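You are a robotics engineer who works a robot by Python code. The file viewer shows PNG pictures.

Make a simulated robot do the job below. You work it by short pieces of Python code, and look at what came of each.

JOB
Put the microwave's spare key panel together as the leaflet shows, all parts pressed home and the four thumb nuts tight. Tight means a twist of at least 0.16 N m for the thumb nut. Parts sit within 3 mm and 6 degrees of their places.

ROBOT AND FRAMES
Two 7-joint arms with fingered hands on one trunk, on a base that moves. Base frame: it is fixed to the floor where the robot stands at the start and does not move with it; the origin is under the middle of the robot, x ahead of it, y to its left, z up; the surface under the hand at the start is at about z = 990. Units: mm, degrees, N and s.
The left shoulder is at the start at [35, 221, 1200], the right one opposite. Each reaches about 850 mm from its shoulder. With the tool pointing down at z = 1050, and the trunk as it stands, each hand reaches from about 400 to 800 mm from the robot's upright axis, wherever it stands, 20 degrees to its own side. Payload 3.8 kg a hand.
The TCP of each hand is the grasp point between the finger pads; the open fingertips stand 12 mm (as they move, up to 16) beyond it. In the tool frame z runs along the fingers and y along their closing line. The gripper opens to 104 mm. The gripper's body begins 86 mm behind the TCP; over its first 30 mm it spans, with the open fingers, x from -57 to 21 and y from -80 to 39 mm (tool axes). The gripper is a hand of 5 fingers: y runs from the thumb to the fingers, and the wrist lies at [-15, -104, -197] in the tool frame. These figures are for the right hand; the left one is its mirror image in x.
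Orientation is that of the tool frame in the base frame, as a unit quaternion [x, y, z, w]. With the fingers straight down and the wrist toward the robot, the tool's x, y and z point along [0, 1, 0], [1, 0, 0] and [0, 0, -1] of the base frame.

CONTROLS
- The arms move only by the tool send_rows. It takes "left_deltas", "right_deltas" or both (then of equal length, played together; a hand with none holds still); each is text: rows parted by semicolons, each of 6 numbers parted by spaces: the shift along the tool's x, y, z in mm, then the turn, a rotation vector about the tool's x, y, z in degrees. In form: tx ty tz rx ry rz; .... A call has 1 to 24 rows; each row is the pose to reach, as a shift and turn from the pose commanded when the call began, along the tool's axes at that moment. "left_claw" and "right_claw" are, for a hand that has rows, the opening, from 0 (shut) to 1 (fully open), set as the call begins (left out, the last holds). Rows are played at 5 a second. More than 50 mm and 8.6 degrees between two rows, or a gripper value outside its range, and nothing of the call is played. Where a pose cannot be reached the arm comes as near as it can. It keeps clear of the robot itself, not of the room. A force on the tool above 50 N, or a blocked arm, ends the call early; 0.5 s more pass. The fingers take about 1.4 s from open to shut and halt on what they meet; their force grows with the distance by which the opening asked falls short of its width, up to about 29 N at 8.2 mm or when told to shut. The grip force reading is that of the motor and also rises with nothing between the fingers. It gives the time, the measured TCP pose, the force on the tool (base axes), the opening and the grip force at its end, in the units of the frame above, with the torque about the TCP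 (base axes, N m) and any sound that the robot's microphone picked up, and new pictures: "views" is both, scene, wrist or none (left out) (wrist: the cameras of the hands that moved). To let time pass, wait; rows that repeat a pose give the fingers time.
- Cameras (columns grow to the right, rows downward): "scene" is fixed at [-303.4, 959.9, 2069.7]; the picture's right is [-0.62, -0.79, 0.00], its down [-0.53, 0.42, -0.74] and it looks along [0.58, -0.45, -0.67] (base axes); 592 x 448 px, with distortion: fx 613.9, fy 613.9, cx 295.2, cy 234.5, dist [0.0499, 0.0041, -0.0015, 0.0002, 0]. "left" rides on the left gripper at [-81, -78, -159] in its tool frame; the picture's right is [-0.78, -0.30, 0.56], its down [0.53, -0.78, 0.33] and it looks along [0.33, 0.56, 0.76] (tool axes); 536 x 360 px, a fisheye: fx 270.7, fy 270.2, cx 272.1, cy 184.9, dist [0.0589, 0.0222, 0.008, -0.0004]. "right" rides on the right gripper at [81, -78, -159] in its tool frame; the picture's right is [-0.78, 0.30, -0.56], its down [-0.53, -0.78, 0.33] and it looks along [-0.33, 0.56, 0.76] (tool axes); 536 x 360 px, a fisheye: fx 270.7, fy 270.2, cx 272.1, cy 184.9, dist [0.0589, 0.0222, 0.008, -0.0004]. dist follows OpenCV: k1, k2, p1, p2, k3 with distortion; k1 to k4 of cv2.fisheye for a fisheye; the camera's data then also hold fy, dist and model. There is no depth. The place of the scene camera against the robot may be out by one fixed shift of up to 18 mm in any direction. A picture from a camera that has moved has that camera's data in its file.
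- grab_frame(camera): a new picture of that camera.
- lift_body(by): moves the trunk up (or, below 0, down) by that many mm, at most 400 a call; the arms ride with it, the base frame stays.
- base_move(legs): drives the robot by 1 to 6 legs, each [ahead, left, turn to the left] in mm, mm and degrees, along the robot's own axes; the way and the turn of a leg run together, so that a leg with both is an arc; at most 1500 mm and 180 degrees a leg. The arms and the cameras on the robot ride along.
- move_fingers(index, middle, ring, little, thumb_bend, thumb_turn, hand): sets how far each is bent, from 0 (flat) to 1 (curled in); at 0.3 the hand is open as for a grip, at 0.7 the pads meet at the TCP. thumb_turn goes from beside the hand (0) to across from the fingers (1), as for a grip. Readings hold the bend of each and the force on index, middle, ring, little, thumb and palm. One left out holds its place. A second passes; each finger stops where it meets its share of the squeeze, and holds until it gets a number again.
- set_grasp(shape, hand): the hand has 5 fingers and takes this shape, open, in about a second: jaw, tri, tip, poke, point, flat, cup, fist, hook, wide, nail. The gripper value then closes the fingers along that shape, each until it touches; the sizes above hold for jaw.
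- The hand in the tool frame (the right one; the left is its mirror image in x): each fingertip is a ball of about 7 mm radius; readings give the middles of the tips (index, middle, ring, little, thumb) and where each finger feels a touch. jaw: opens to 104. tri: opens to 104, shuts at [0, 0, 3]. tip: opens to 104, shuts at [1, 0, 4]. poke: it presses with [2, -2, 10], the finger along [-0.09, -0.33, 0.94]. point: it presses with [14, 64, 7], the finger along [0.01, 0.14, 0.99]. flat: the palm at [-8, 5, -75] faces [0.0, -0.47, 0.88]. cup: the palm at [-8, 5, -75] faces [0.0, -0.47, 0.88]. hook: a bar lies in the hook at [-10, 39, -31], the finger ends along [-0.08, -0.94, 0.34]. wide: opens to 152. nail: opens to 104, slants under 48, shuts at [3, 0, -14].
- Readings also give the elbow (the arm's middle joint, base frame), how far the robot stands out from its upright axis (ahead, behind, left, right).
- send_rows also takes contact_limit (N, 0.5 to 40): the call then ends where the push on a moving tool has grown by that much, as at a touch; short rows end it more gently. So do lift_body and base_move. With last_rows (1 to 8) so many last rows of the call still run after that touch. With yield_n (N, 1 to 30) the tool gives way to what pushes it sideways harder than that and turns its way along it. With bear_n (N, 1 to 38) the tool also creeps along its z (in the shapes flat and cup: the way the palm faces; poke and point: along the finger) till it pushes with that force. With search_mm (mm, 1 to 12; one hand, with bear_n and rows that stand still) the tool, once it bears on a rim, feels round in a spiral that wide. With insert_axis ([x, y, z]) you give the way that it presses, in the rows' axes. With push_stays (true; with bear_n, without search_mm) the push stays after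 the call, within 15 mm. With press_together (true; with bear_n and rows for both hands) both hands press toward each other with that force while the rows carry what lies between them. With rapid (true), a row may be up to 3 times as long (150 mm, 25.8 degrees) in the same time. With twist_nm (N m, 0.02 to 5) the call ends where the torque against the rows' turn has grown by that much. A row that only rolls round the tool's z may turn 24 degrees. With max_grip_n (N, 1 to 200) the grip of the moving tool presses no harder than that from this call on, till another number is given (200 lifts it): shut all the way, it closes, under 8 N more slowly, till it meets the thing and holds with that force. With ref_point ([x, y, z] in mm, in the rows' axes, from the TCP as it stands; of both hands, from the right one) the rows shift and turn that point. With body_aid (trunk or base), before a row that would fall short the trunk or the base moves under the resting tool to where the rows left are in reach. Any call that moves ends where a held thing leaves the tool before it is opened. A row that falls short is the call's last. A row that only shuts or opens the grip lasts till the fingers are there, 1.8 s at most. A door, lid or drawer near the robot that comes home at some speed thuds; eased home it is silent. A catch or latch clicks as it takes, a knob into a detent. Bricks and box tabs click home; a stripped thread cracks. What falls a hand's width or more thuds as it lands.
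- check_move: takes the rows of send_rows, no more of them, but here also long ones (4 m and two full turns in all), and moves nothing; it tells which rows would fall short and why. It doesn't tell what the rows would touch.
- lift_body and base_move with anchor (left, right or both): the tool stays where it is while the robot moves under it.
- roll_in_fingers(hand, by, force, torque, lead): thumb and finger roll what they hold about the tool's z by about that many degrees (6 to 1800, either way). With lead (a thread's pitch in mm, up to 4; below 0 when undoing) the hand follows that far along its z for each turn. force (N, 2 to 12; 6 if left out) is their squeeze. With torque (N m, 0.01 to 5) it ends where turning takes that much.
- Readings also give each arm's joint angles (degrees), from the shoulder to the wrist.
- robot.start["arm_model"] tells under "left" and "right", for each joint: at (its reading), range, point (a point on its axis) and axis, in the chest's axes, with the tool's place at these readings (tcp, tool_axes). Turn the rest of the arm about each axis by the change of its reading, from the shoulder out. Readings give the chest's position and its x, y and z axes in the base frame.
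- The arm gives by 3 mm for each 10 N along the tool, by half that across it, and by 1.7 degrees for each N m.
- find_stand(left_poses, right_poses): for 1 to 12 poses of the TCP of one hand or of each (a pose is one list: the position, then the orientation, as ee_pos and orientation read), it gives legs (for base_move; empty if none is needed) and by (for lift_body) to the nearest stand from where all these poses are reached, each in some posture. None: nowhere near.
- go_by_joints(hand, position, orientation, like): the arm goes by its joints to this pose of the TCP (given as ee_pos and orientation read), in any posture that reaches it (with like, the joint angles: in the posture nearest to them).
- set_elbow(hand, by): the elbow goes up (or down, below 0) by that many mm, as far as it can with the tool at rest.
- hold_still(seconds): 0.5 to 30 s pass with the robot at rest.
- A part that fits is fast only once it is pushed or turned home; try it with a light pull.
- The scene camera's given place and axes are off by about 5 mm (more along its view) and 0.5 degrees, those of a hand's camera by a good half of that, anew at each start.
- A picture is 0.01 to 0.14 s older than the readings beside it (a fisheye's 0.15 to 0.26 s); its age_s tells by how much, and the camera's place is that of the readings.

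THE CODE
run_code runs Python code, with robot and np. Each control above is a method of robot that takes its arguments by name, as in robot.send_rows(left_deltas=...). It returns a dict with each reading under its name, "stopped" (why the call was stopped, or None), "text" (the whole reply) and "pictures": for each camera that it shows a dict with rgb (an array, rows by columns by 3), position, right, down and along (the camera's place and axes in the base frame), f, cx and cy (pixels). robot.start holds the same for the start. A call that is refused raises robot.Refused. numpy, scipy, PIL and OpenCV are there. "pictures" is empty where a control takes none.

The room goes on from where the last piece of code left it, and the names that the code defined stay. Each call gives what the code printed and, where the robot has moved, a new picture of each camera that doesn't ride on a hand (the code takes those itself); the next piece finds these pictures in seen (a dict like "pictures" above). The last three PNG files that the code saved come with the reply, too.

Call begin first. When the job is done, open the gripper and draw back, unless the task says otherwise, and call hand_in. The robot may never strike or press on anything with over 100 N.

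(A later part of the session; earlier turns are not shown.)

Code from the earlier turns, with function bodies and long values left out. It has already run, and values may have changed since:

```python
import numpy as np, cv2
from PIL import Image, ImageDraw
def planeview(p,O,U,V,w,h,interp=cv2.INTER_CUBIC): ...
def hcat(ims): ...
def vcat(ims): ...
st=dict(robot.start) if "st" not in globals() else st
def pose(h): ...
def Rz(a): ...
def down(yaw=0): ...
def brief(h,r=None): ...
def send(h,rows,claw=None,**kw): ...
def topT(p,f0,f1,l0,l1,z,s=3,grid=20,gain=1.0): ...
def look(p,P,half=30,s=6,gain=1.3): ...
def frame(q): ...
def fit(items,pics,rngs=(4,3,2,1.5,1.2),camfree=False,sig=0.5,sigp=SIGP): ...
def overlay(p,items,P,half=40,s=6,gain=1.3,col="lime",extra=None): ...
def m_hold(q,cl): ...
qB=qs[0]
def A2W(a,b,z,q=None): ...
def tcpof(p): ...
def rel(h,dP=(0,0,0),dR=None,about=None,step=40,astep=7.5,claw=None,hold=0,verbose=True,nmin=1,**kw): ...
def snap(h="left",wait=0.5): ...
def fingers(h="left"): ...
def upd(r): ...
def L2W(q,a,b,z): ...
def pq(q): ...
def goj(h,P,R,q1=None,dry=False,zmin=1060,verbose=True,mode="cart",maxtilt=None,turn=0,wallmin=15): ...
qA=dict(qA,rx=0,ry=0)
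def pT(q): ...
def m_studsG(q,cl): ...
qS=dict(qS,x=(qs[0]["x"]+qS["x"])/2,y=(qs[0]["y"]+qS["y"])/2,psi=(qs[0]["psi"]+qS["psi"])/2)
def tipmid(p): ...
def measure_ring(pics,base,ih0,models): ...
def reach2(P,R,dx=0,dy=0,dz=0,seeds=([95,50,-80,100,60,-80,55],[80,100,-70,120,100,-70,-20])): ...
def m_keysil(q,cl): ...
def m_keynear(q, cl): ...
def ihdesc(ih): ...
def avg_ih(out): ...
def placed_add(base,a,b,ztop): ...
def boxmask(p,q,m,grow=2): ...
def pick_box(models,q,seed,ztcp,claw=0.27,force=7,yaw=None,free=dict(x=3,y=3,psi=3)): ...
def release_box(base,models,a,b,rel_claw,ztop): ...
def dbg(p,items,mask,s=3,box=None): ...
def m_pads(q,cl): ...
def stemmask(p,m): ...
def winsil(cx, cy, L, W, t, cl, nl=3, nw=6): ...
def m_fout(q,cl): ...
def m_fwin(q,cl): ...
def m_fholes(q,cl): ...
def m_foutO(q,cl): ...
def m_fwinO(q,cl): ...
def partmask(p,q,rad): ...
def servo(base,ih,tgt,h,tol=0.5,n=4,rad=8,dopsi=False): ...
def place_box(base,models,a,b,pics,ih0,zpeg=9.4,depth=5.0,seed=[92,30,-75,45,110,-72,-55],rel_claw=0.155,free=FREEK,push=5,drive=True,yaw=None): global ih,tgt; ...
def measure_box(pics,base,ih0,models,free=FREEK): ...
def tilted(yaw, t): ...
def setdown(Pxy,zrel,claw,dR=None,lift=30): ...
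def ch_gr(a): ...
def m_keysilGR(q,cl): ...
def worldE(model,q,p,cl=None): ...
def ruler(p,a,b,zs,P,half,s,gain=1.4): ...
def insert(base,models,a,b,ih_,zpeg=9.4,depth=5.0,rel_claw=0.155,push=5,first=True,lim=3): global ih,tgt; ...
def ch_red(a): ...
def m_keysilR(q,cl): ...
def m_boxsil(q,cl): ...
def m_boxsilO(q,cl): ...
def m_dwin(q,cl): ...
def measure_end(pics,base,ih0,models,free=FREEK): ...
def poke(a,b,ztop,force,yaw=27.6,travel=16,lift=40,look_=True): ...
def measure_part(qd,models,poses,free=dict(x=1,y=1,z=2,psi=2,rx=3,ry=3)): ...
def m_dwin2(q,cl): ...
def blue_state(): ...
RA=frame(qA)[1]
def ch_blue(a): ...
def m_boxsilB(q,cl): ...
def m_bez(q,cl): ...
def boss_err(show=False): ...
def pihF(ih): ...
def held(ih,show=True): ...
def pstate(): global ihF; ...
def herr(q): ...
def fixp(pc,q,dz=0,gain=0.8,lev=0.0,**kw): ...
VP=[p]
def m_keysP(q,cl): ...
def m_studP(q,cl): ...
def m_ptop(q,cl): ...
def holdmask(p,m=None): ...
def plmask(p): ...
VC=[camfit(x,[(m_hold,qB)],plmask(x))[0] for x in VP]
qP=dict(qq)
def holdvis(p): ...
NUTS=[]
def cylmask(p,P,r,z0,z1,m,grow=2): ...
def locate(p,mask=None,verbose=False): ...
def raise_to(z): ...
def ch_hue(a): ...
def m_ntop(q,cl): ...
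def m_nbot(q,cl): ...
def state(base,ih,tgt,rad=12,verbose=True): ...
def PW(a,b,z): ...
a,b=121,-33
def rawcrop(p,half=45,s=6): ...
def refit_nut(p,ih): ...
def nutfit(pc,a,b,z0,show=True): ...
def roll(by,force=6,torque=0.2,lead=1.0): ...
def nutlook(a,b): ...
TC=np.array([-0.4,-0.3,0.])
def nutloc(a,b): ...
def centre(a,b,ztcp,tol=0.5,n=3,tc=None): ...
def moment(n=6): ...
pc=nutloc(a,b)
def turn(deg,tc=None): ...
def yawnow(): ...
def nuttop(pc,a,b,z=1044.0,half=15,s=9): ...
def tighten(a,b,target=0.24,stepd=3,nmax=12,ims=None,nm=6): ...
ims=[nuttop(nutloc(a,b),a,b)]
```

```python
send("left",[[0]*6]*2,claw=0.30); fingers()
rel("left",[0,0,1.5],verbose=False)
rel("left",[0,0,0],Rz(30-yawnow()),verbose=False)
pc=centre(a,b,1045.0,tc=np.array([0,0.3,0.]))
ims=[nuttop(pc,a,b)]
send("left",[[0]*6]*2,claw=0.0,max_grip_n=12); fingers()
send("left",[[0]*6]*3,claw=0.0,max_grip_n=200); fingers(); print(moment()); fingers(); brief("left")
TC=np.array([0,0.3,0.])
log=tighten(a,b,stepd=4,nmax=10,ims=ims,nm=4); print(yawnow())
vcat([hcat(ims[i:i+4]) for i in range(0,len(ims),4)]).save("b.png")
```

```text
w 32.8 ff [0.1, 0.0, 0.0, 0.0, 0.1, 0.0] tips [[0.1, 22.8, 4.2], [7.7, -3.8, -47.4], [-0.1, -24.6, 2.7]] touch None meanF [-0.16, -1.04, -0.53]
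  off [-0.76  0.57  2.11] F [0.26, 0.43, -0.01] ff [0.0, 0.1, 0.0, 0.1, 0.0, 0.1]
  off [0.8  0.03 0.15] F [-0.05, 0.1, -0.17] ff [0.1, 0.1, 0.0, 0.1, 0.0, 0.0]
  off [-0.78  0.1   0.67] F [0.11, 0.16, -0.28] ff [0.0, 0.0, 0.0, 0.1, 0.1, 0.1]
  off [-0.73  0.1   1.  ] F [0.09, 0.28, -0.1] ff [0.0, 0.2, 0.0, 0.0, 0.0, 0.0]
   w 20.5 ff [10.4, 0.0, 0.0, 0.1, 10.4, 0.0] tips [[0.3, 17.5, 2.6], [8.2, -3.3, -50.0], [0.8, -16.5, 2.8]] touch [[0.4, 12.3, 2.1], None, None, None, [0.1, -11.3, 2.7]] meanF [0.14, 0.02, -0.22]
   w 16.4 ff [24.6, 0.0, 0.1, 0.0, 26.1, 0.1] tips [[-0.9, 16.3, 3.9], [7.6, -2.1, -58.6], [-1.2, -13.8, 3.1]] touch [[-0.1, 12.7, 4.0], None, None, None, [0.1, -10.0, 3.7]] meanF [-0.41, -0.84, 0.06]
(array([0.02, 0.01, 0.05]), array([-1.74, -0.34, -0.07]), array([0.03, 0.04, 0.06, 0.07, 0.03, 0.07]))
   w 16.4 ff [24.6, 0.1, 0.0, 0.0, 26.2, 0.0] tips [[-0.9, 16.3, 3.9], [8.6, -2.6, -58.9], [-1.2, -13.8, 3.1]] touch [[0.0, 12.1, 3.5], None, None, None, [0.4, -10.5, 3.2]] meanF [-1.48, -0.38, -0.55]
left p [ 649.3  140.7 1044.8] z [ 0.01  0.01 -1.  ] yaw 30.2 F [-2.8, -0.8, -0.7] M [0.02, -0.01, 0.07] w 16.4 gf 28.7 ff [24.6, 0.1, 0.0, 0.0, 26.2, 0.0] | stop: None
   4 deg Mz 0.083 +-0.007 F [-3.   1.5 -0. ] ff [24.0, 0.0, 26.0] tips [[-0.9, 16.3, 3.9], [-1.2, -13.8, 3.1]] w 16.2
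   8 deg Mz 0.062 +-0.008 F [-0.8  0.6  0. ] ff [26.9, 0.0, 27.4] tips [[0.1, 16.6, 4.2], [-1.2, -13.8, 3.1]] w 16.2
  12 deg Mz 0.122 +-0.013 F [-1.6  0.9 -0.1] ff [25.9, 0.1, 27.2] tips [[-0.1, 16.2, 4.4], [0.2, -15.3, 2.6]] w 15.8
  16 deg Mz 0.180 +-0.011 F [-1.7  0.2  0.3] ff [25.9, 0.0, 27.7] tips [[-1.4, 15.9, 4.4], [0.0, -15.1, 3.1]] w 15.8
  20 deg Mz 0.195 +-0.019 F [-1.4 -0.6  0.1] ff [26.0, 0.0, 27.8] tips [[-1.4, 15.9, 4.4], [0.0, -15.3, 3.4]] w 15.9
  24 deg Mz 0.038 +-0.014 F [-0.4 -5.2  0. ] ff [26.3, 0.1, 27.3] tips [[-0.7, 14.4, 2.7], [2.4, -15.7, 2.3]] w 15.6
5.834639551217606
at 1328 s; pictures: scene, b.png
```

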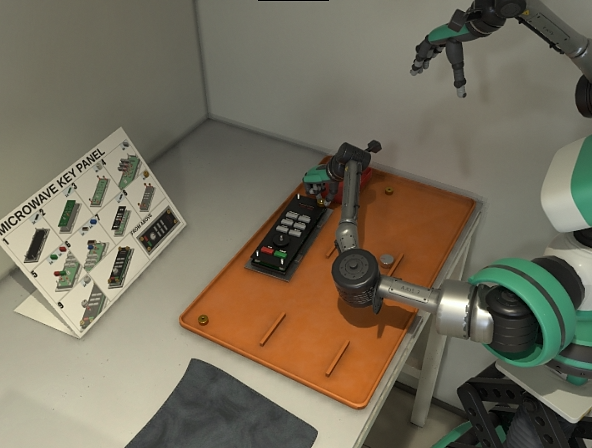

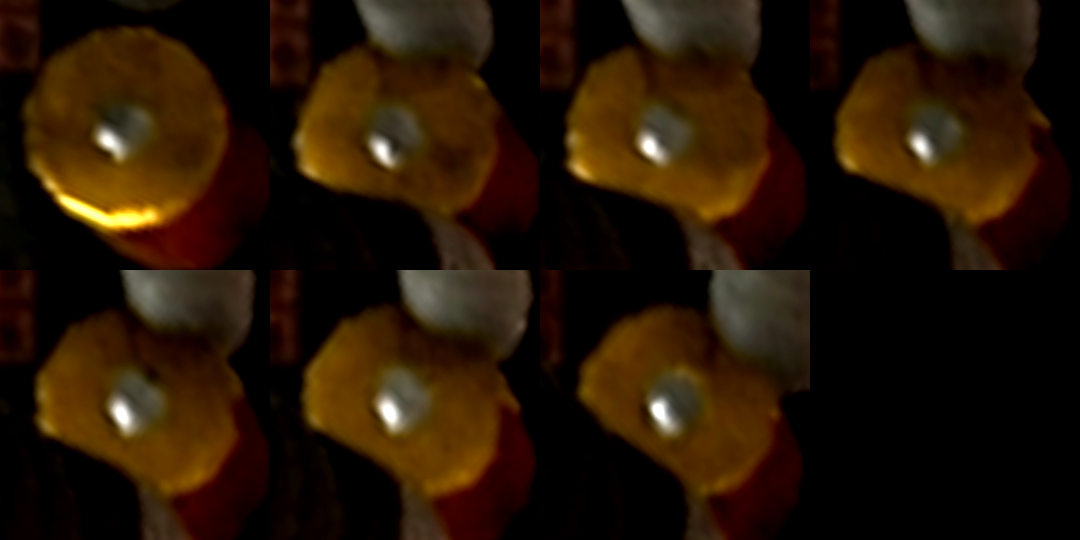

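```python
send("left",[[0]*6]*2,claw=0.30); rel("left",[0,0,30],step=10,verbose=False)
rel("left",[0,0,0],Rz(30-yawnow()),verbose=False)
upd(robot.set_grasp(shape="tri",hand="left")); send("left",[[0]*6]*2,claw=0.30); fingers()
TC=np.array([0,0.9,0.])
pc=centre(a,b,1056,n=1); pc=centre(a,b,1045.0,n=2)
ims=[nuttop(pc,a,b)]
send("left",[[0]*6]*2,claw=0.0,max_grip_n=12); fingers()
send("left",[[0]*6]*3,claw=0.0,max_grip_n=200); fingers(); print(moment()); fingers(); brief("left")
rawcrop(snap()).save("a.png")
```

```text
w 29.3 ff [0.1, 0.0, 0.0, 0.0, 0.0, 0.0] tips [[-9.5, 22.8, 4.9], [8.6, 23.3, 4.2], [-0.1, -23.9, 3.4]] touch None meanF [0.01, 0.02, -0.08]
  off [-0.05  0.03 19.62] F [0.09, -0.15, 0.29] ff [0.0, 0.0, 0.0, 0.0, 0.0, 0.1]
  off [ 0.34  0.89 -0.07] F [-0.26, -0.04, -0.16] ff [0.0, 0.0, 0.0, 0.1, 0.0, 0.0]
  off [ 0.33  0.81 10.87] F [-0.44, -0.12, -0.26] ff [0.0, 0.1, 0.1, 0.0, 0.0, 0.0]
  off [ 1.56 -0.3  -1.59] F [0.25, -0.09, 0.11] ff [0.0, 0.0, 0.0, 0.0, 0.0, 0.0]
  off [-0.11  0.09  0.48] F [0.03, 0.13, 0.09] ff [0.1, 0.1, 0.0, 0.0, 0.0, 0.0]
   w 16.2 ff [5.2, 4.3, 0.1, 0.1, 7.9, 0.0] tips [[-8.6, 15.2, 3.9], [10.0, 15.9, 3.9], [0.4, -14.9, 2.4]] touch [[-5.9, 10.9, 4.6], [6.7, 10.4, 3.8], None, None, [-0.4, -10.0, 2.9]] meanF [0.84, 0.59, 0.16]
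   w 12.8 ff [16.0, 17.1, 0.0, 0.0, 26.2, 0.1] tips [[-9.5, 14.1, 3.6], [8.5, 15.1, 4.1], [0.1, -13.8, 1.6]] touch [[-6.8, 10.4, 4.1], [5.7, 12.0, 5.6], None, None, [-0.6, -10.4, 1.8]] meanF [0.23, 0.89, 0.27]
(array([ 0.04, -0.05, -0.01]), array([0.26, 0.16, 0.03]), array([ 0.02, -0.05, -0.03, -0.01,  0.01, -0.01]))
   w 12.8 ff [16.2, 16.7, 0.0, 0.1, 26.3, 0.0] tips [[-9.5, 14.1, 3.6], [8.5, 15.1, 4.1], [0.1, -13.8, 1.6]] touch [[-5.8, 12.0, 4.1], [6.3, 12.0, 5.1], None, None, [0.9, -9.6, 1.6]] meanF [0.01, 0.26, -0.21]
left p [ 647.6  140.3 1045.3] z [ 0.    0.01 -1.  ] yaw 30.3 F [0.4, 0.2, -0.6] M [0.05, -0.06, -0.01] w 12.8 gf 29.0 ff [16.2, 16.7, 0.0, 0.1, 26.3, 0.0] | stop: None
at 1350 s; pictures: scene, a.png
```

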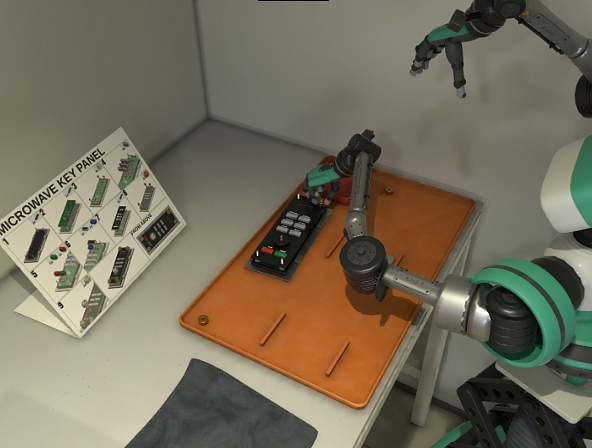

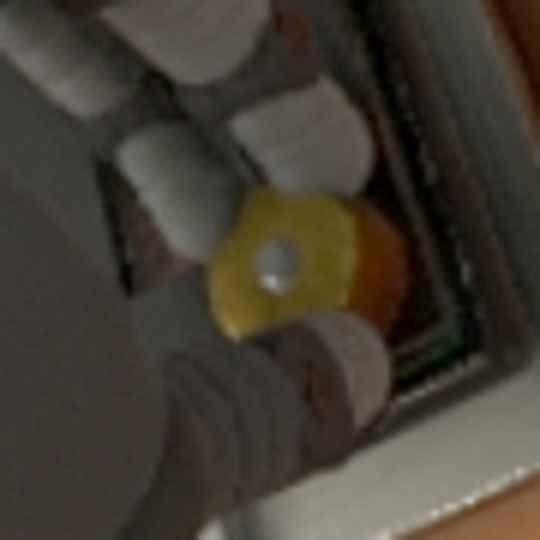

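```python
TC=np.array([0,1.2,0.])
log=tighten(a,b,stepd=4,nmax=11,ims=ims,nm=4); print(yawnow())
vcat([hcat(ims[i:i+4]) for i in range(0,len(ims),4)]).save("b.png")
```

```text
4 deg Mz -0.003 +-0.022 F [2.  0.5 0.1] ff [21.4, 20.4, 25.2] tips [[-7.6, 14.7, 4.6], [-1.9, -13.8, 2.1]] w 12.5
   8 deg Mz 0.042 +-0.023 F [-0.4 -3.5 -0.3] ff [20.7, 21.7, 28.0] tips [[-6.0, 15.0, 4.0], [0.9, -13.9, 1.8]] w 13.9
  12 deg Mz 0.007 +-0.013 F [ 2.9 -4.   5.3] ff [12.5, 14.0, 27.9] tips [[-10.5, 5.7, 3.0], [3.0, -6.8, -0.3]] w 7.4
  16 deg Mz 0.083 +-0.015 F [ 2.  -3.5  6.1] ff [12.9, 13.7, 27.3] tips [[-10.2, 8.2, 2.2], [2.1, -7.1, 0.0]] w 7.2
  20 deg Mz 0.115 +-0.003 F [ 1.3 -2.8  6. ] ff [12.8, 13.9, 27.1] tips [[-10.2, 8.2, 2.2], [1.6, -7.3, 0.7]] w 7.0
  24 deg Mz 0.130 +-0.006 F [ 2.4 -1.6  6.6] ff [13.8, 13.8, 26.7] tips [[-10.2, 8.2, 2.2], [1.0, -6.5, 1.1]] w 6.9
  28 deg Mz 0.120 +-0.018 F [ 1.  -1.7  6.6] ff [13.7, 13.8, 27.8] tips [[-10.2, 8.2, 2.2], [0.7, -6.9, 0.7]] w 6.8
  32 deg Mz 0.125 +-0.005 F [ 0.9 -0.9  6. ] ff [14.1, 14.0, 27.9] tips [[-10.2, 8.2, 2.2], [0.1, -7.5, 0.6]] w 6.8
  36 deg Mz 0.140 +-0.006 F [ 1.  -0.8  6.3] ff [14.5, 14.0, 27.7] tips [[-10.2, 8.2, 2.2], [-1.7, -8.2, 0.7]] w 6.9
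  40 deg Mz 0.163 +-0.023 F [ 1.8 -0.5  6.1] ff [14.9, 14.3, 26.9] tips [[-9.8, 7.4, 2.5], [-2.6, -7.7, 1.2]] w 6.7
  44 deg Mz 0.175 +-0.013 F [ 2.2 -0.2  6.7] ff [15.1, 14.6, 26.1] tips [[-9.8, 7.4, 2.5], [-2.6, -7.7, 1.2]] w 6.8
-13.075018674322443
at 1384 s; pictures: scene, b.png
```

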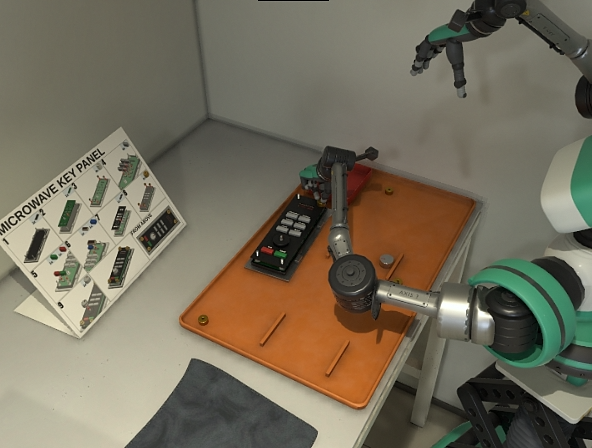

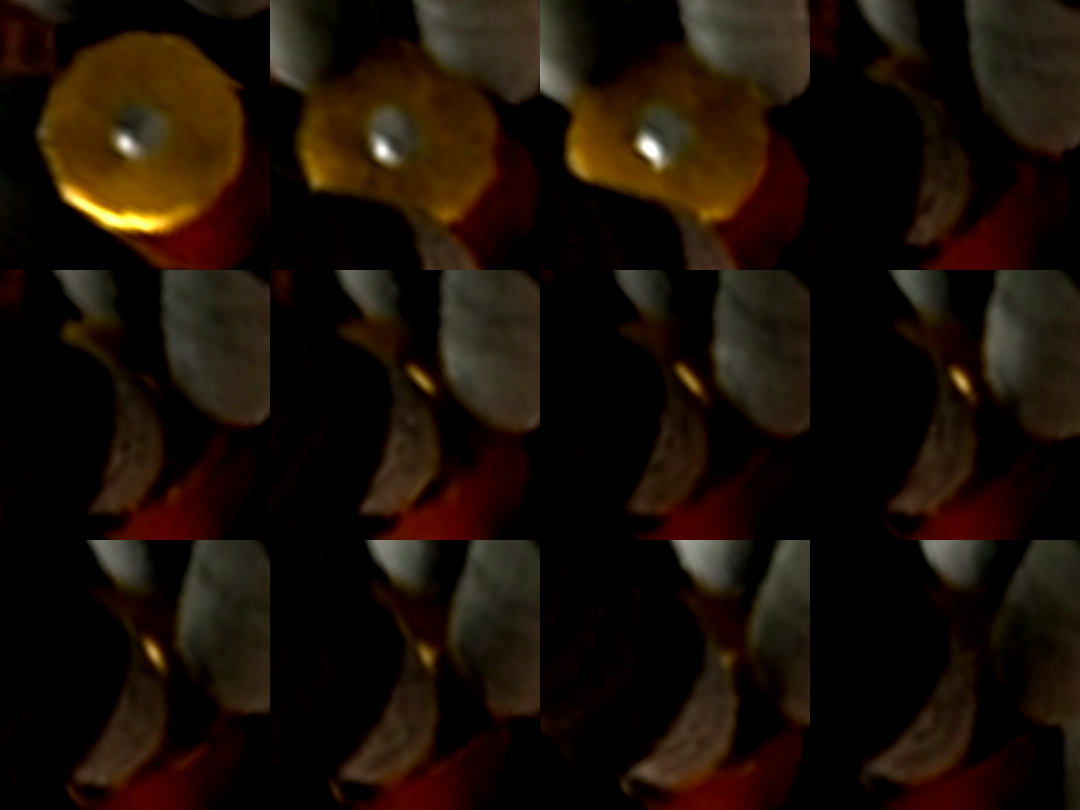

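```python
send("left",[[0,0,-1.5,0,0,0]]*2,claw=0.30); fingers(); rel("left",[0,0,30],step=10,verbose=False)
rel("left",[0,0,0],Rz(30-yawnow()),verbose=False)
upd(robot.set_grasp(shape="tip",hand="left")); send("left",[[0]*6]*2,claw=0.30); fingers()
TC=np.array([0,0.5,0.])
pc=centre(a,b,1056,n=1); pc=centre(a,b,1044.6,n=2)
ims=[nuttop(pc,a,b)]
send("left",[[0]*6]*2,claw=0.0,max_grip_n=12)
send("left",[[0]*6]*3,claw=0.0,max_grip_n=200); fingers(); print(moment()); brief("left")
def tighten(a,b,target=0.24,stepd=3,nmax=12,ims=None,nm=5,fine=2,stopslip=True):
    tot=0; log=[]
    for k in range(nmax):
        sd=fine if log and log[-1]>0.15 else stepd
        r=turn(sd); tot+=sd; M,F,ms=moment(nm); log.append(M[2])
        print("  %2d deg Mz %.3f +-%.3f"%(tot,M[2],ms.std()/np.sqrt(nm-1)),"F",F.round(1),"ff",[st["left_finger forces"][i] for i in (0,4)],"tips",[st["left_fingertips"][i] for i in (0,4)],"w",st["left_gripper_width"])
        if ims is not None: ims.append(nuttop(nutloc(a,b),a,b))
        if M[2]>=target or r["stopped"] or np.linalg.norm(F)>12 or st["left_gripper_width"]<12: break
        if stopslip and max(log)>0.15 and log[-1]<max(log)-0.07: break
    return log
log=tighten(a,b,stepd=4,nmax=16,stopslip=False); print(yawnow())
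```

```text
w 31.7 ff [0.0, 0.0, 0.0, 0.1, 0.0, 0.1] tips [[-8.9, 22.8, 4.3], [8.5, 23.0, 4.2], [-0.1, -24.0, 3.3]] touch None meanF None
   w 31.6 ff [0.1, 0.0, 0.1, 0.1, 0.0, 0.0] tips [[0.1, 22.4, 4.5], [9.1, -4.0, -47.2], [0.4, -23.2, 2.4]] touch None meanF [0.09, 0.0, 0.06]
  off [-2.44 -0.03 20.11] F [0.36, 0.37, -0.34] ff [0.1, 0.0, 0.0, 0.0, 0.0, 0.0]
  off [-0.76  0.67  1.37] F [-0.2, -0.12, -0.19] ff [0.1, 0.0, 0.0, 0.0, 0.0, 0.0]
  off [-0.73  0.72 12.78] F [-0.21, -0.28, 0.17] ff [0.0, 0.0, 0.0, 0.0, 0.1, 0.1]
  off [ 0.82 -1.23  0.04] F [-0.03, 0.2, 0.35] ff [0.0, 0.1, 0.0, 0.0, 0.0, 0.1]
left p [ 648.2  138.2 1044.6] z [-0.01  0.01 -1.  ] yaw 29.7 F [0.2, -0.2, 0.0] M [-0.02, -0.01, -0.02] w 32.0 gf 0.1 ff [0.0, 0.0, 0.1, 0.0, 0.0, 0.0] | stop: stopped in row 1 (left hand): the force on the tool changed by as much as was asked; the commanded pose now lies on the row's line, as far along as the tool got
   w 9.0 ff [26.5, 0.0, 0.0, 0.0, 21.0, 0.0] tips [[-1.0, 12.8, 3.2], [8.9, -2.4, -56.9], [-6.0, -5.7, 2.3]] touch [[2.0, 12.5, 7.8], None, None, None, [-3.0, -5.9, 5.1]] meanF [2.78, -2.09, 1.26]
(array([ 0.12, -0.08, -0.08]), array([ 4.74, -3.76,  0.99]), array([-0.08, -0.07, -0.07, -0.1 , -0.09, -0.08]))
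left p [ 649.7  137.6 1043.7] z [-0.01  0.01 -1.  ] yaw 29.3 F [4.7, -3.1, 1.4] M [0.09, -0.08, -0.08] w 8.9 gf 29.2 ff [26.6, 0.1, 0.1, 0.1, 21.0, 0.1] | stop: None
   4 deg Mz -0.062 +-0.009 F [ 6.2 -3.5  1.9] ff [23.7, 20.5] tips [[-1.0, 12.8, 3.2], [-7.5, -4.6, 1.3]] w 8.6
25.833134608754772
at 1410 s; pictures: scene
```

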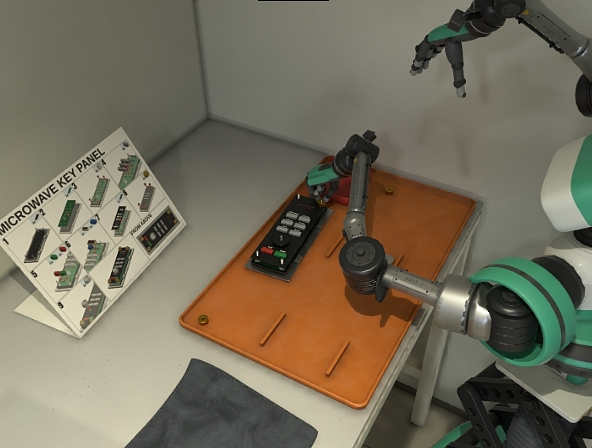

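```python
send("left",[[0,0,-1.0,0,0,0]]*2,claw=0.30); fingers()
rel("left",[0,0,0],Rz(30-yawnow()),verbose=False)
def centre(a,b,ztcp,tol=0.5,n=5,tc=None,ztol=0.6):
    tc=TC if tc is None else tc
    for k in range(n+1):
        pc=nutloc(a,b); Pc,Rc=tcpof(pc); d=PW(a,b,ztcp)-(Pc+Rc@tc)
        print("  off",(-RA.T@d).round(2),"ff",[st["left_finger forces"][i] for i in (0,4)],end="")
        ok=np.hypot(*d[:2])<tol and abs(d[2])<ztol
        if ok or k==n: break
        if np.linalg.norm(d)<3: d*=0.6
        elif d[2]<-3: d[2]+=1.0
        r=rel("left",d,step=2,contact_limit=4,verbose=False)
    print(" ok" if ok else " NOT centred"); pc["ok"]=ok; pc["off"]=-d
    return pc
pc=centre(a,b,1045.3)
ims=[ims[0],nuttop(pc,a,b)]; hcat(ims).save("b.png")
```

```text
w 30.9 ff [0.1, 0.0, 0.0, 0.0, 0.0, 0.1] tips [[-0.2, 23.1, 4.3], [8.5, -4.3, -46.9], [-0.1, -23.7, 3.8]] touch None meanF None
  off [ 0.96 -0.54 -0.61] ff [0.1, 0.1]  off [ 0.33 -0.64 -0.65] ff [0.1, 0.0]  off [ 0.96 -0.52 -1.09] ff [0.1, 0.1]  off [-0.6  -0.37  0.35] ff [0.0, 0.0]  off [ 1.11 -0.14  0.22] ff [0.0, 0.0]  off [-0.84  0.97  0.78] ff [0.0, 0.0] NOT centred
at 1419 s; pictures: scene, b.png
```

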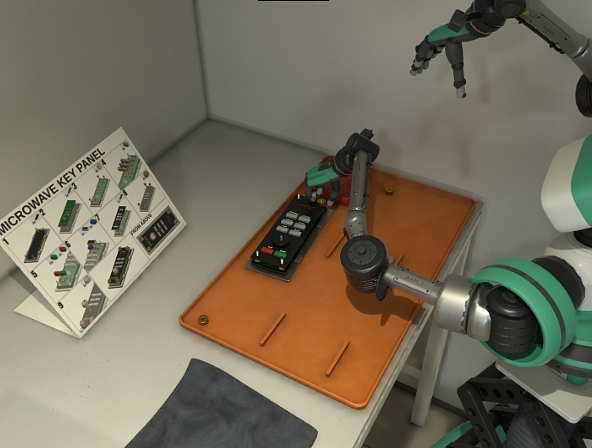

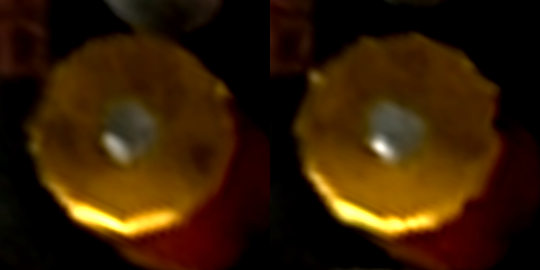

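```python
def centre(a,b,ztcp,tol=0.4,n=12,tc=None,ztol=0.55,ytol=0.8,verbose=False):
    tc=TC if tc is None else tc
    for k in range(n+1):
        pc=nutloc(a,b); Pc,Rc=tcpof(pc); d=PW(a,b,ztcp)-(Pc+Rc@tc); dt=Rc.T@d
        if verbose: print("  off",(-dt).round(2),end="")
        ok=abs(dt[0])<tol and abs(dt[1])<ytol and abs(d[2])<ztol
        if ok or k==n: break
        if np.linalg.norm(d)<2.5: d*=0.35
        elif d[2]<-3: d[2]+=1.2
        if np.linalg.norm(d)<0.25: d*=0.25/np.linalg.norm(d)
        r=rel("left",d,step=2,verbose=False,**(dict(contact_limit=4) if d[2]<-2 else {}))
    print("  centred" if ok else "  NOT centred",k,"tool off",(-dt).round(2),"ff",[st["left_finger forces"][i] for i in (0,4)]); pc["ok"]=ok; pc["off"]=-dt
    return pc
pc=centre(a,b,1045.0,verbose=True)
if pc["ok"]:
    send("left",[[0]*6]*2,claw=0.0,max_grip_n=12); fingers()
    send("left",[[0]*6]*3,claw=0.0,max_grip_n=200); fingers()
    if st["left_gripper_width"]>13:
        print(moment()); log=tighten(a,b,stepd=4,nmax=16,stopslip=False); print(yawnow())
```

```text
off [ 0.81  0.93 -0.94]  off [ 0.9   0.89 -0.89]  off [-0.52 -0.33  0.31]  off [-0.35 -0.37 -0.13]  centred 3 tool off [-0.35 -0.37 -0.13] ff [0.1, 0.1]
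   w 15.8 ff [12.6, 0.0, 0.0, 0.0, 9.9, 0.0] tips [[0.7, 16.5, 4.6], [7.4, -4.2, -54.0], [0.4, -16.2, 2.5]] touch [[1.2, 12.1, 4.1], None, None, None, [0.9, -10.4, 3.6]] meanF [1.7, 0.16, -0.15]
   w 13.7 ff [26.1, 0.0, 0.1, 0.0, 24.8, 0.1] tips [[-0.4, 15.4, 3.6], [7.9, -2.1, -58.1], [-0.8, -14.6, 3.1]] touch [[-0.3, 11.9, 3.6], None, None, None, [0.3, -9.4, 2.2]] meanF [2.98, -0.58, 0.45]
(array([ 0.03, -0.07, -0.01]), array([ 2.58, -1.05, -0.02]), array([ 0.  , -0.03,  0.  , -0.01,  0.02, -0.03]))
   4 deg Mz 0.004 +-0.013 F [ 1.4 -1.8  0. ] ff [26.2, 26.0] tips [[-0.1, 16.0, 4.9], [-1.8, -13.9, 1.6]] w 13.6
   8 deg Mz 0.082 +-0.015 F [ 1.  -1.2 -0. ] ff [26.9, 27.4] tips [[0.1, 15.7, 4.5], [-1.8, -14.8, 2.2]] w 13.9
  12 deg Mz 0.200 +-0.003 F [ 1.9 -2.1  0.2] ff [27.1, 27.8] tips [[0.1, 15.7, 4.5], [-1.1, -13.5, 1.8]] w 13.8
  14 deg Mz 0.236 +-0.007 F [ 1.7 -2.1 -0.1] ff [27.3, 28.7] tips [[-0.2, 15.3, 4.1], [-1.5, -14.6, 1.8]] w 14.2
  16 deg Mz 0.154 +-0.050 F [-0.4 -3.8  0. ] ff [0.0, 18.1] tips [[-6.1, -18.1, -10.0], [3.5, 1.8, -3.3]] w 11.3
13.971540391196951
at 1443 s; pictures: scene
```

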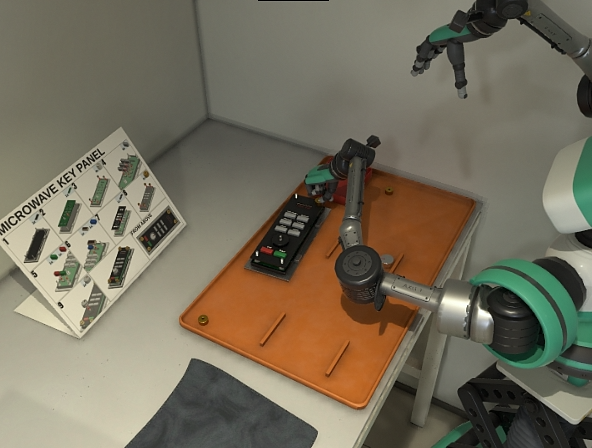

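```python
fingers(); brief("left")
rel("left",[0,0,18],step=3,contact_limit=10); fingers()
send("left",[[0]*6]*2,claw=0.30); fingers()
rel("left",[0,0,12],step=6,verbose=False)
pc=nutloc(a,b); q=nutfit(pc,a,b,1044); hcat([ims[1],nuttop(pc,a,b),look(pc,PW(a,b,1040),30,6,gain=2)]).save("b.png")
```

```text
w 11.3 ff [0.0, 0.0, 0.0, 0.0, 18.1, 0.0] tips [[-6.1, -18.1, -10.0], [7.9, -2.1, -58.1], [3.5, 1.8, -3.3]] touch [None, None, None, None, [3.7, -0.1, 3.3]] meanF [-9.13, -5.88, 0.95]
left p [ 642.3  137.9 1047.9] z [-0.01  0.01 -1.  ] yaw 14.0 F [-14.5, -2.4, 4.0] M [0.02, 0.08, 0.06] w 11.3 gf 28.9 ff [0.0, 0.0, 0.0, 0.0, 18.1, 0.0] | stop: None
left p [ 640.7  137.9 1047.1] z [-0.02  0.01 -1.  ] yaw 14.1 F [-11.4, 0.0, 0.8] M [0.02, 0.04, 0.07] w 11.2 gf 29.0 ff [0.0, 0.1, 0.0, 0.0, 14.2, 0.0] | stop: stopped in row 1 (left hand): the held thing left the tool; the commanded pose is now the measured one
   w 11.2 ff [0.0, 0.1, 0.0, 0.0, 14.2, 0.0] tips [[-6.1, -18.1, -10.0], [7.9, -2.1, -58.1], [4.9, 3.7, -2.9]] touch [None, None, None, None, [4.0, 2.0, 2.5]] meanF None
   w 30.1 ff [16.5, 0.1, 0.0, 0.0, 0.0, 0.1] tips [[-1.2, 16.8, 1.7], [9.1, -4.1, -47.5], [0.6, -23.8, 2.9]] touch [[2.8, 17.6, 8.7], None, None, None, None] meanF [-7.42, -2.09, 4.59]
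  nut top 1041.24 r 12.12 8 13 tcp [  -0.29   -2.82 1057.76]
at 1450 s; pictures: scene, b.png
```

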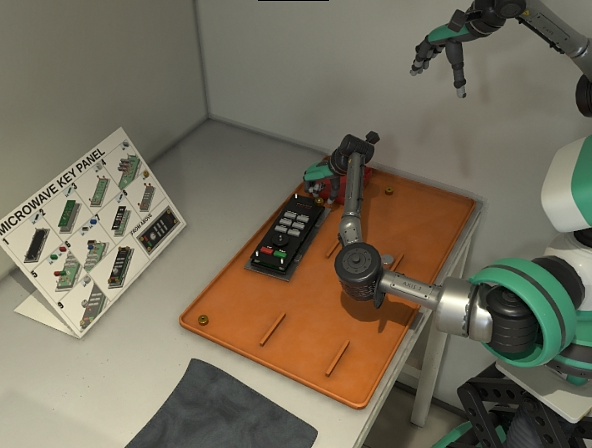

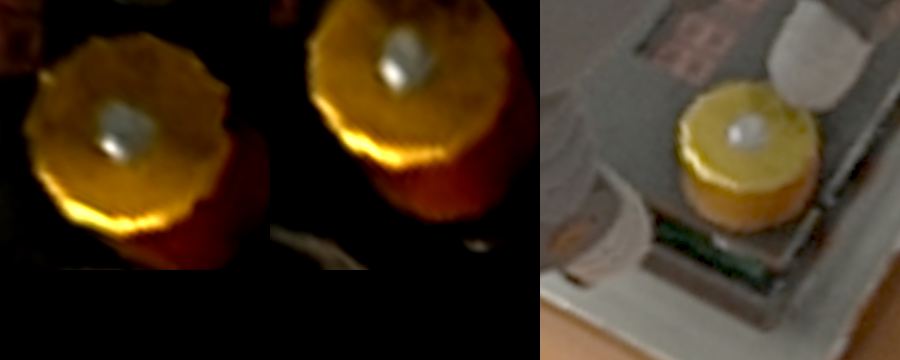

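```python
fingers(); brief("left"); print(pc["info"]["cam"],pc["info"]["inl"],pc["info"]["n"])
rel("left",[0,0,25],step=8,verbose=False)
p=snap(); Image.fromarray((255*(p["rgb"]/255.)**(1/1.6)).astype(np.uint8)).resize((1072,720),Image.LANCZOS).save("a.png")
overlay(p,[(m_keysP,qP),(m_studP,qP),(m_fout,qP),(m_hold,qB)],A2W(70,0,1020,qS),120,4,gain=2).save("b.png")
```

```text
w 33.0 ff [0.1, 0.0, 0.1, 0.0, 0.1, 0.0] tips [[-0.1, 22.1, 3.6], [9.1, -4.1, -47.5], [0.6, -23.8, 2.9]] touch None meanF [-0.36, -0.13, -0.56]
left p [ 645.7  138.3 1056.3] z [-0.02  0.01 -1.  ] yaw 14.1 F [0.1, 0.0, 1.0] M [0.01, 0.04, 0.0] w 33.0 gf 0.1 ff [0.1, 0.0, 0.1, 0.0, 0.1, 0.0] | stop: None
[[ 0.22  0.53  0.6   0.02 -0.01 -0.01]] 61 84
at 1452 s; pictures: scene, a.png, b.png
```

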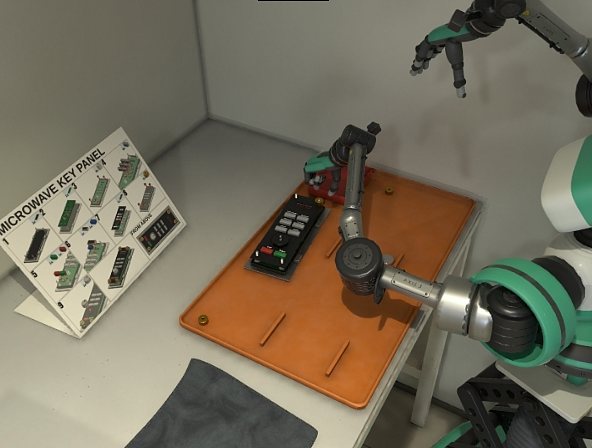

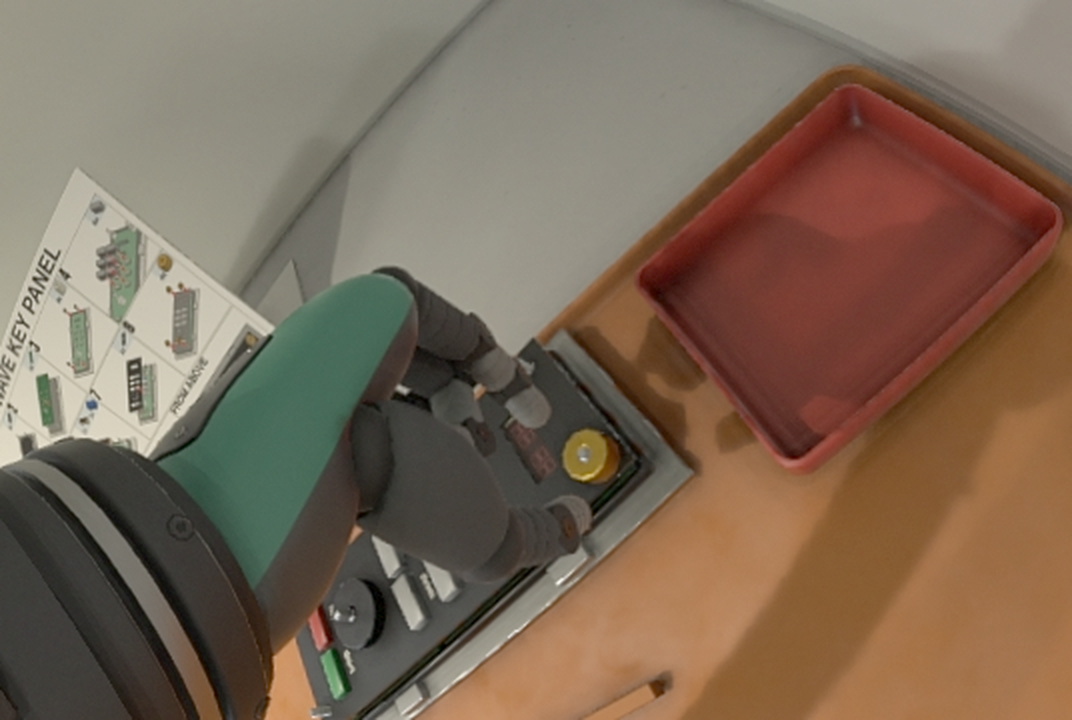

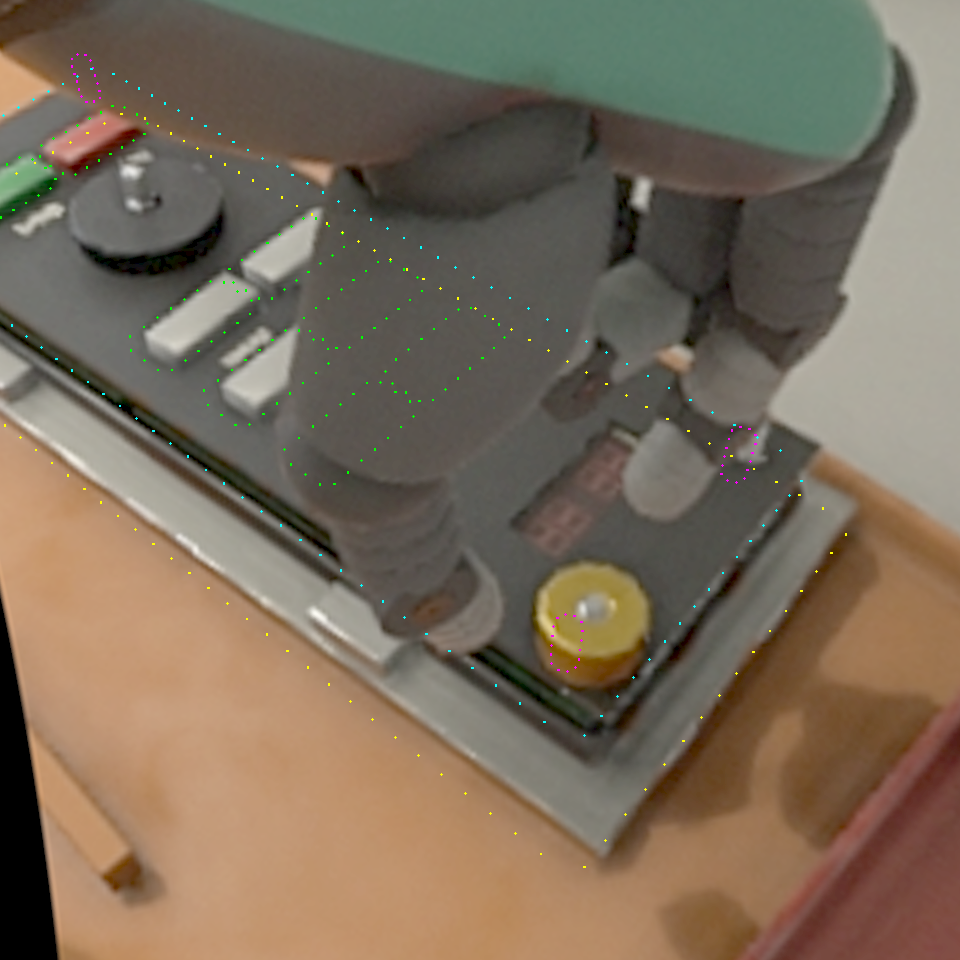

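```python
raise_to(1100)
VQ=[]
for (a_,b_,z,yaw,seed) in [(40,-30,1100,-30,[92,45,-72,65,90,-78,-15]),(-60,-40,1095,27,[100,45,-85,72,55,-82,65]),(-150,-20,1090,0,[95,55,-80,70,70,-75,30])]:
    goj("left",A2W(a_,b_,z,qS),down(yaw),q1=seed,zmin=1065,verbose=False); VQ.append(snap())
vcat([hcat([topT(VP[i],520,790,-300,180,1005,s=1.4,grid=40,gain=1.5),topT(VQ[j],520,790,-300,180,1005,s=1.4,grid=40,gain=1.5)]) for i,j in ((1,0),(3,1),(4,2))]).save("a.png")
```

```text
at 1460 s; pictures: scene, a.png
```

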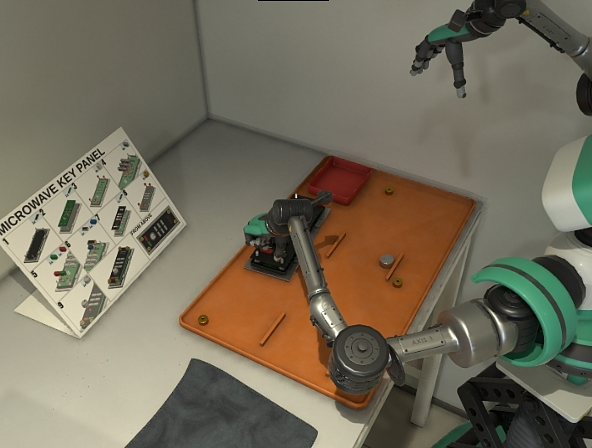

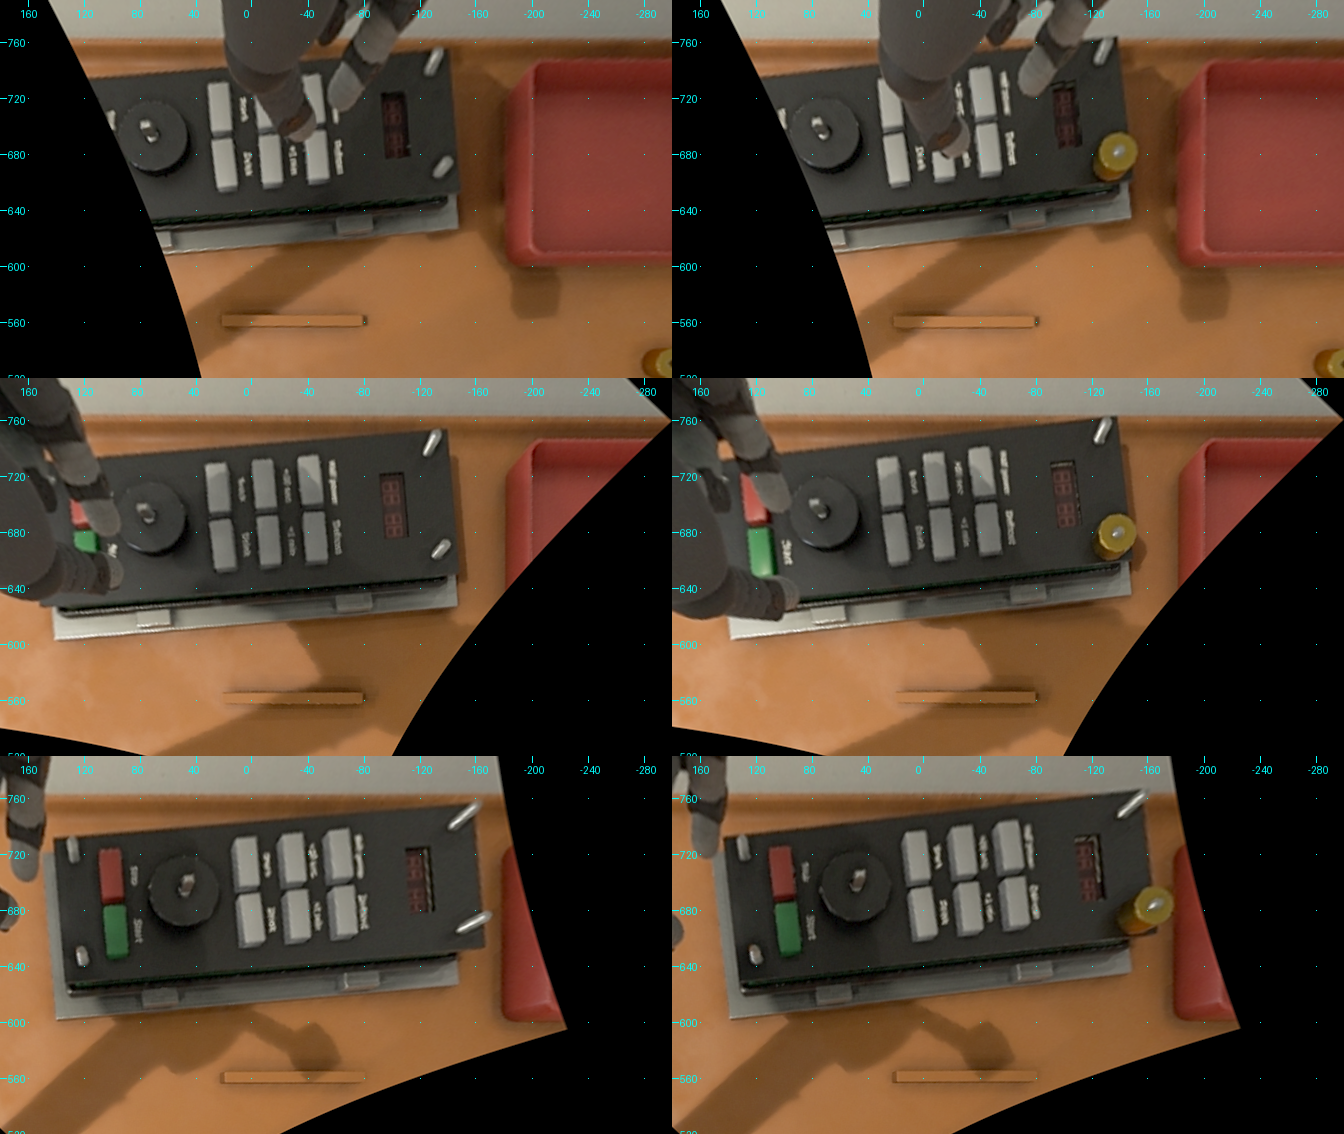

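```python
OLD=dict(qB=dict(qB),qP=dict(qP),qS=dict(qS),qA=dict(qA))
def moved(q,c,dpsi,dxy):
    q=dict(q); P=np.array([q["x"],q["y"],0.]); P=c+Rz(dpsi)@(P-c)+[dxy[0],dxy[1],0]; q["x"],q["y"]=P[0],P[1]; q["psi"]+=dpsi; return q
c=A2W(-130,0,0,qS); c[2]=0
qP1=moved(qP,c,1.7,[0,0])
def nm_(p):
    return dict(p,mask=cylmask(p,L2W(qP1,121,-33,0),13,1032,1047,p["mask"].copy()))
VQm=[nm_(x) for x in VQ]
qs,ps,info=fit([(m_keysP,qP1,dict(x=3,y=3,psi=1)),(m_studP,qP1,{}),(m_fout,qP1,{})],VQm,rngs=(4,3,2,1.5,1.2))
qP1=qs[0]; print(pT(qP1),info["inl"],info["n"])
def setpose(qn):
    global qP,qB,qS,qA,RA
    c=np.array([qP["x"],qP["y"],0.]); dpsi=qn["psi"]-qP["psi"]; dxy=[qn["x"]-qP["x"],qn["y"]-qP["y"]]
    qP,qB,qS,qA=[moved(q,c,dpsi,dxy) for q in (qP,qB,qS,qA)]; RA=frame(qA)[1]
setpose(qP1); NUTS[:]=[(121,-33,1046)]
VQc=[locate(x,verbose=True) for x in VQ]
vcat([hcat([look(x,L2W(q_,100,0,0),50,5,gain=2) for x in xs]) for xs,q_ in (([VC[1],VC[3],VC[4]],OLD["qP"]),(VQc,qP))]).save("a.png")
overlay(VQc[2],[(m_keysP,qP),(m_studP,qP),(m_fout,qP),(m_hold,qB)],A2W(0,0,1020,qS),150,3.5,gain=2).save("b.png")
```

```text
f 679.3 l 1.9 z 1032.4 psi(T) 6.5 rx 0.0 ry 0.0 491 627
  cam [ 1.67  0.06 -0.33 -0.02 -0.02  0.02] 140 / 166
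  cam [-0.13 -0.01  0.03 -0.03  0.02  0.02] 228 / 256
  cam [ 0.29 -0.04  0.3   0.02  0.06  0.02] 331 / 362
at 1460 s; pictures: a.png, b.png
```

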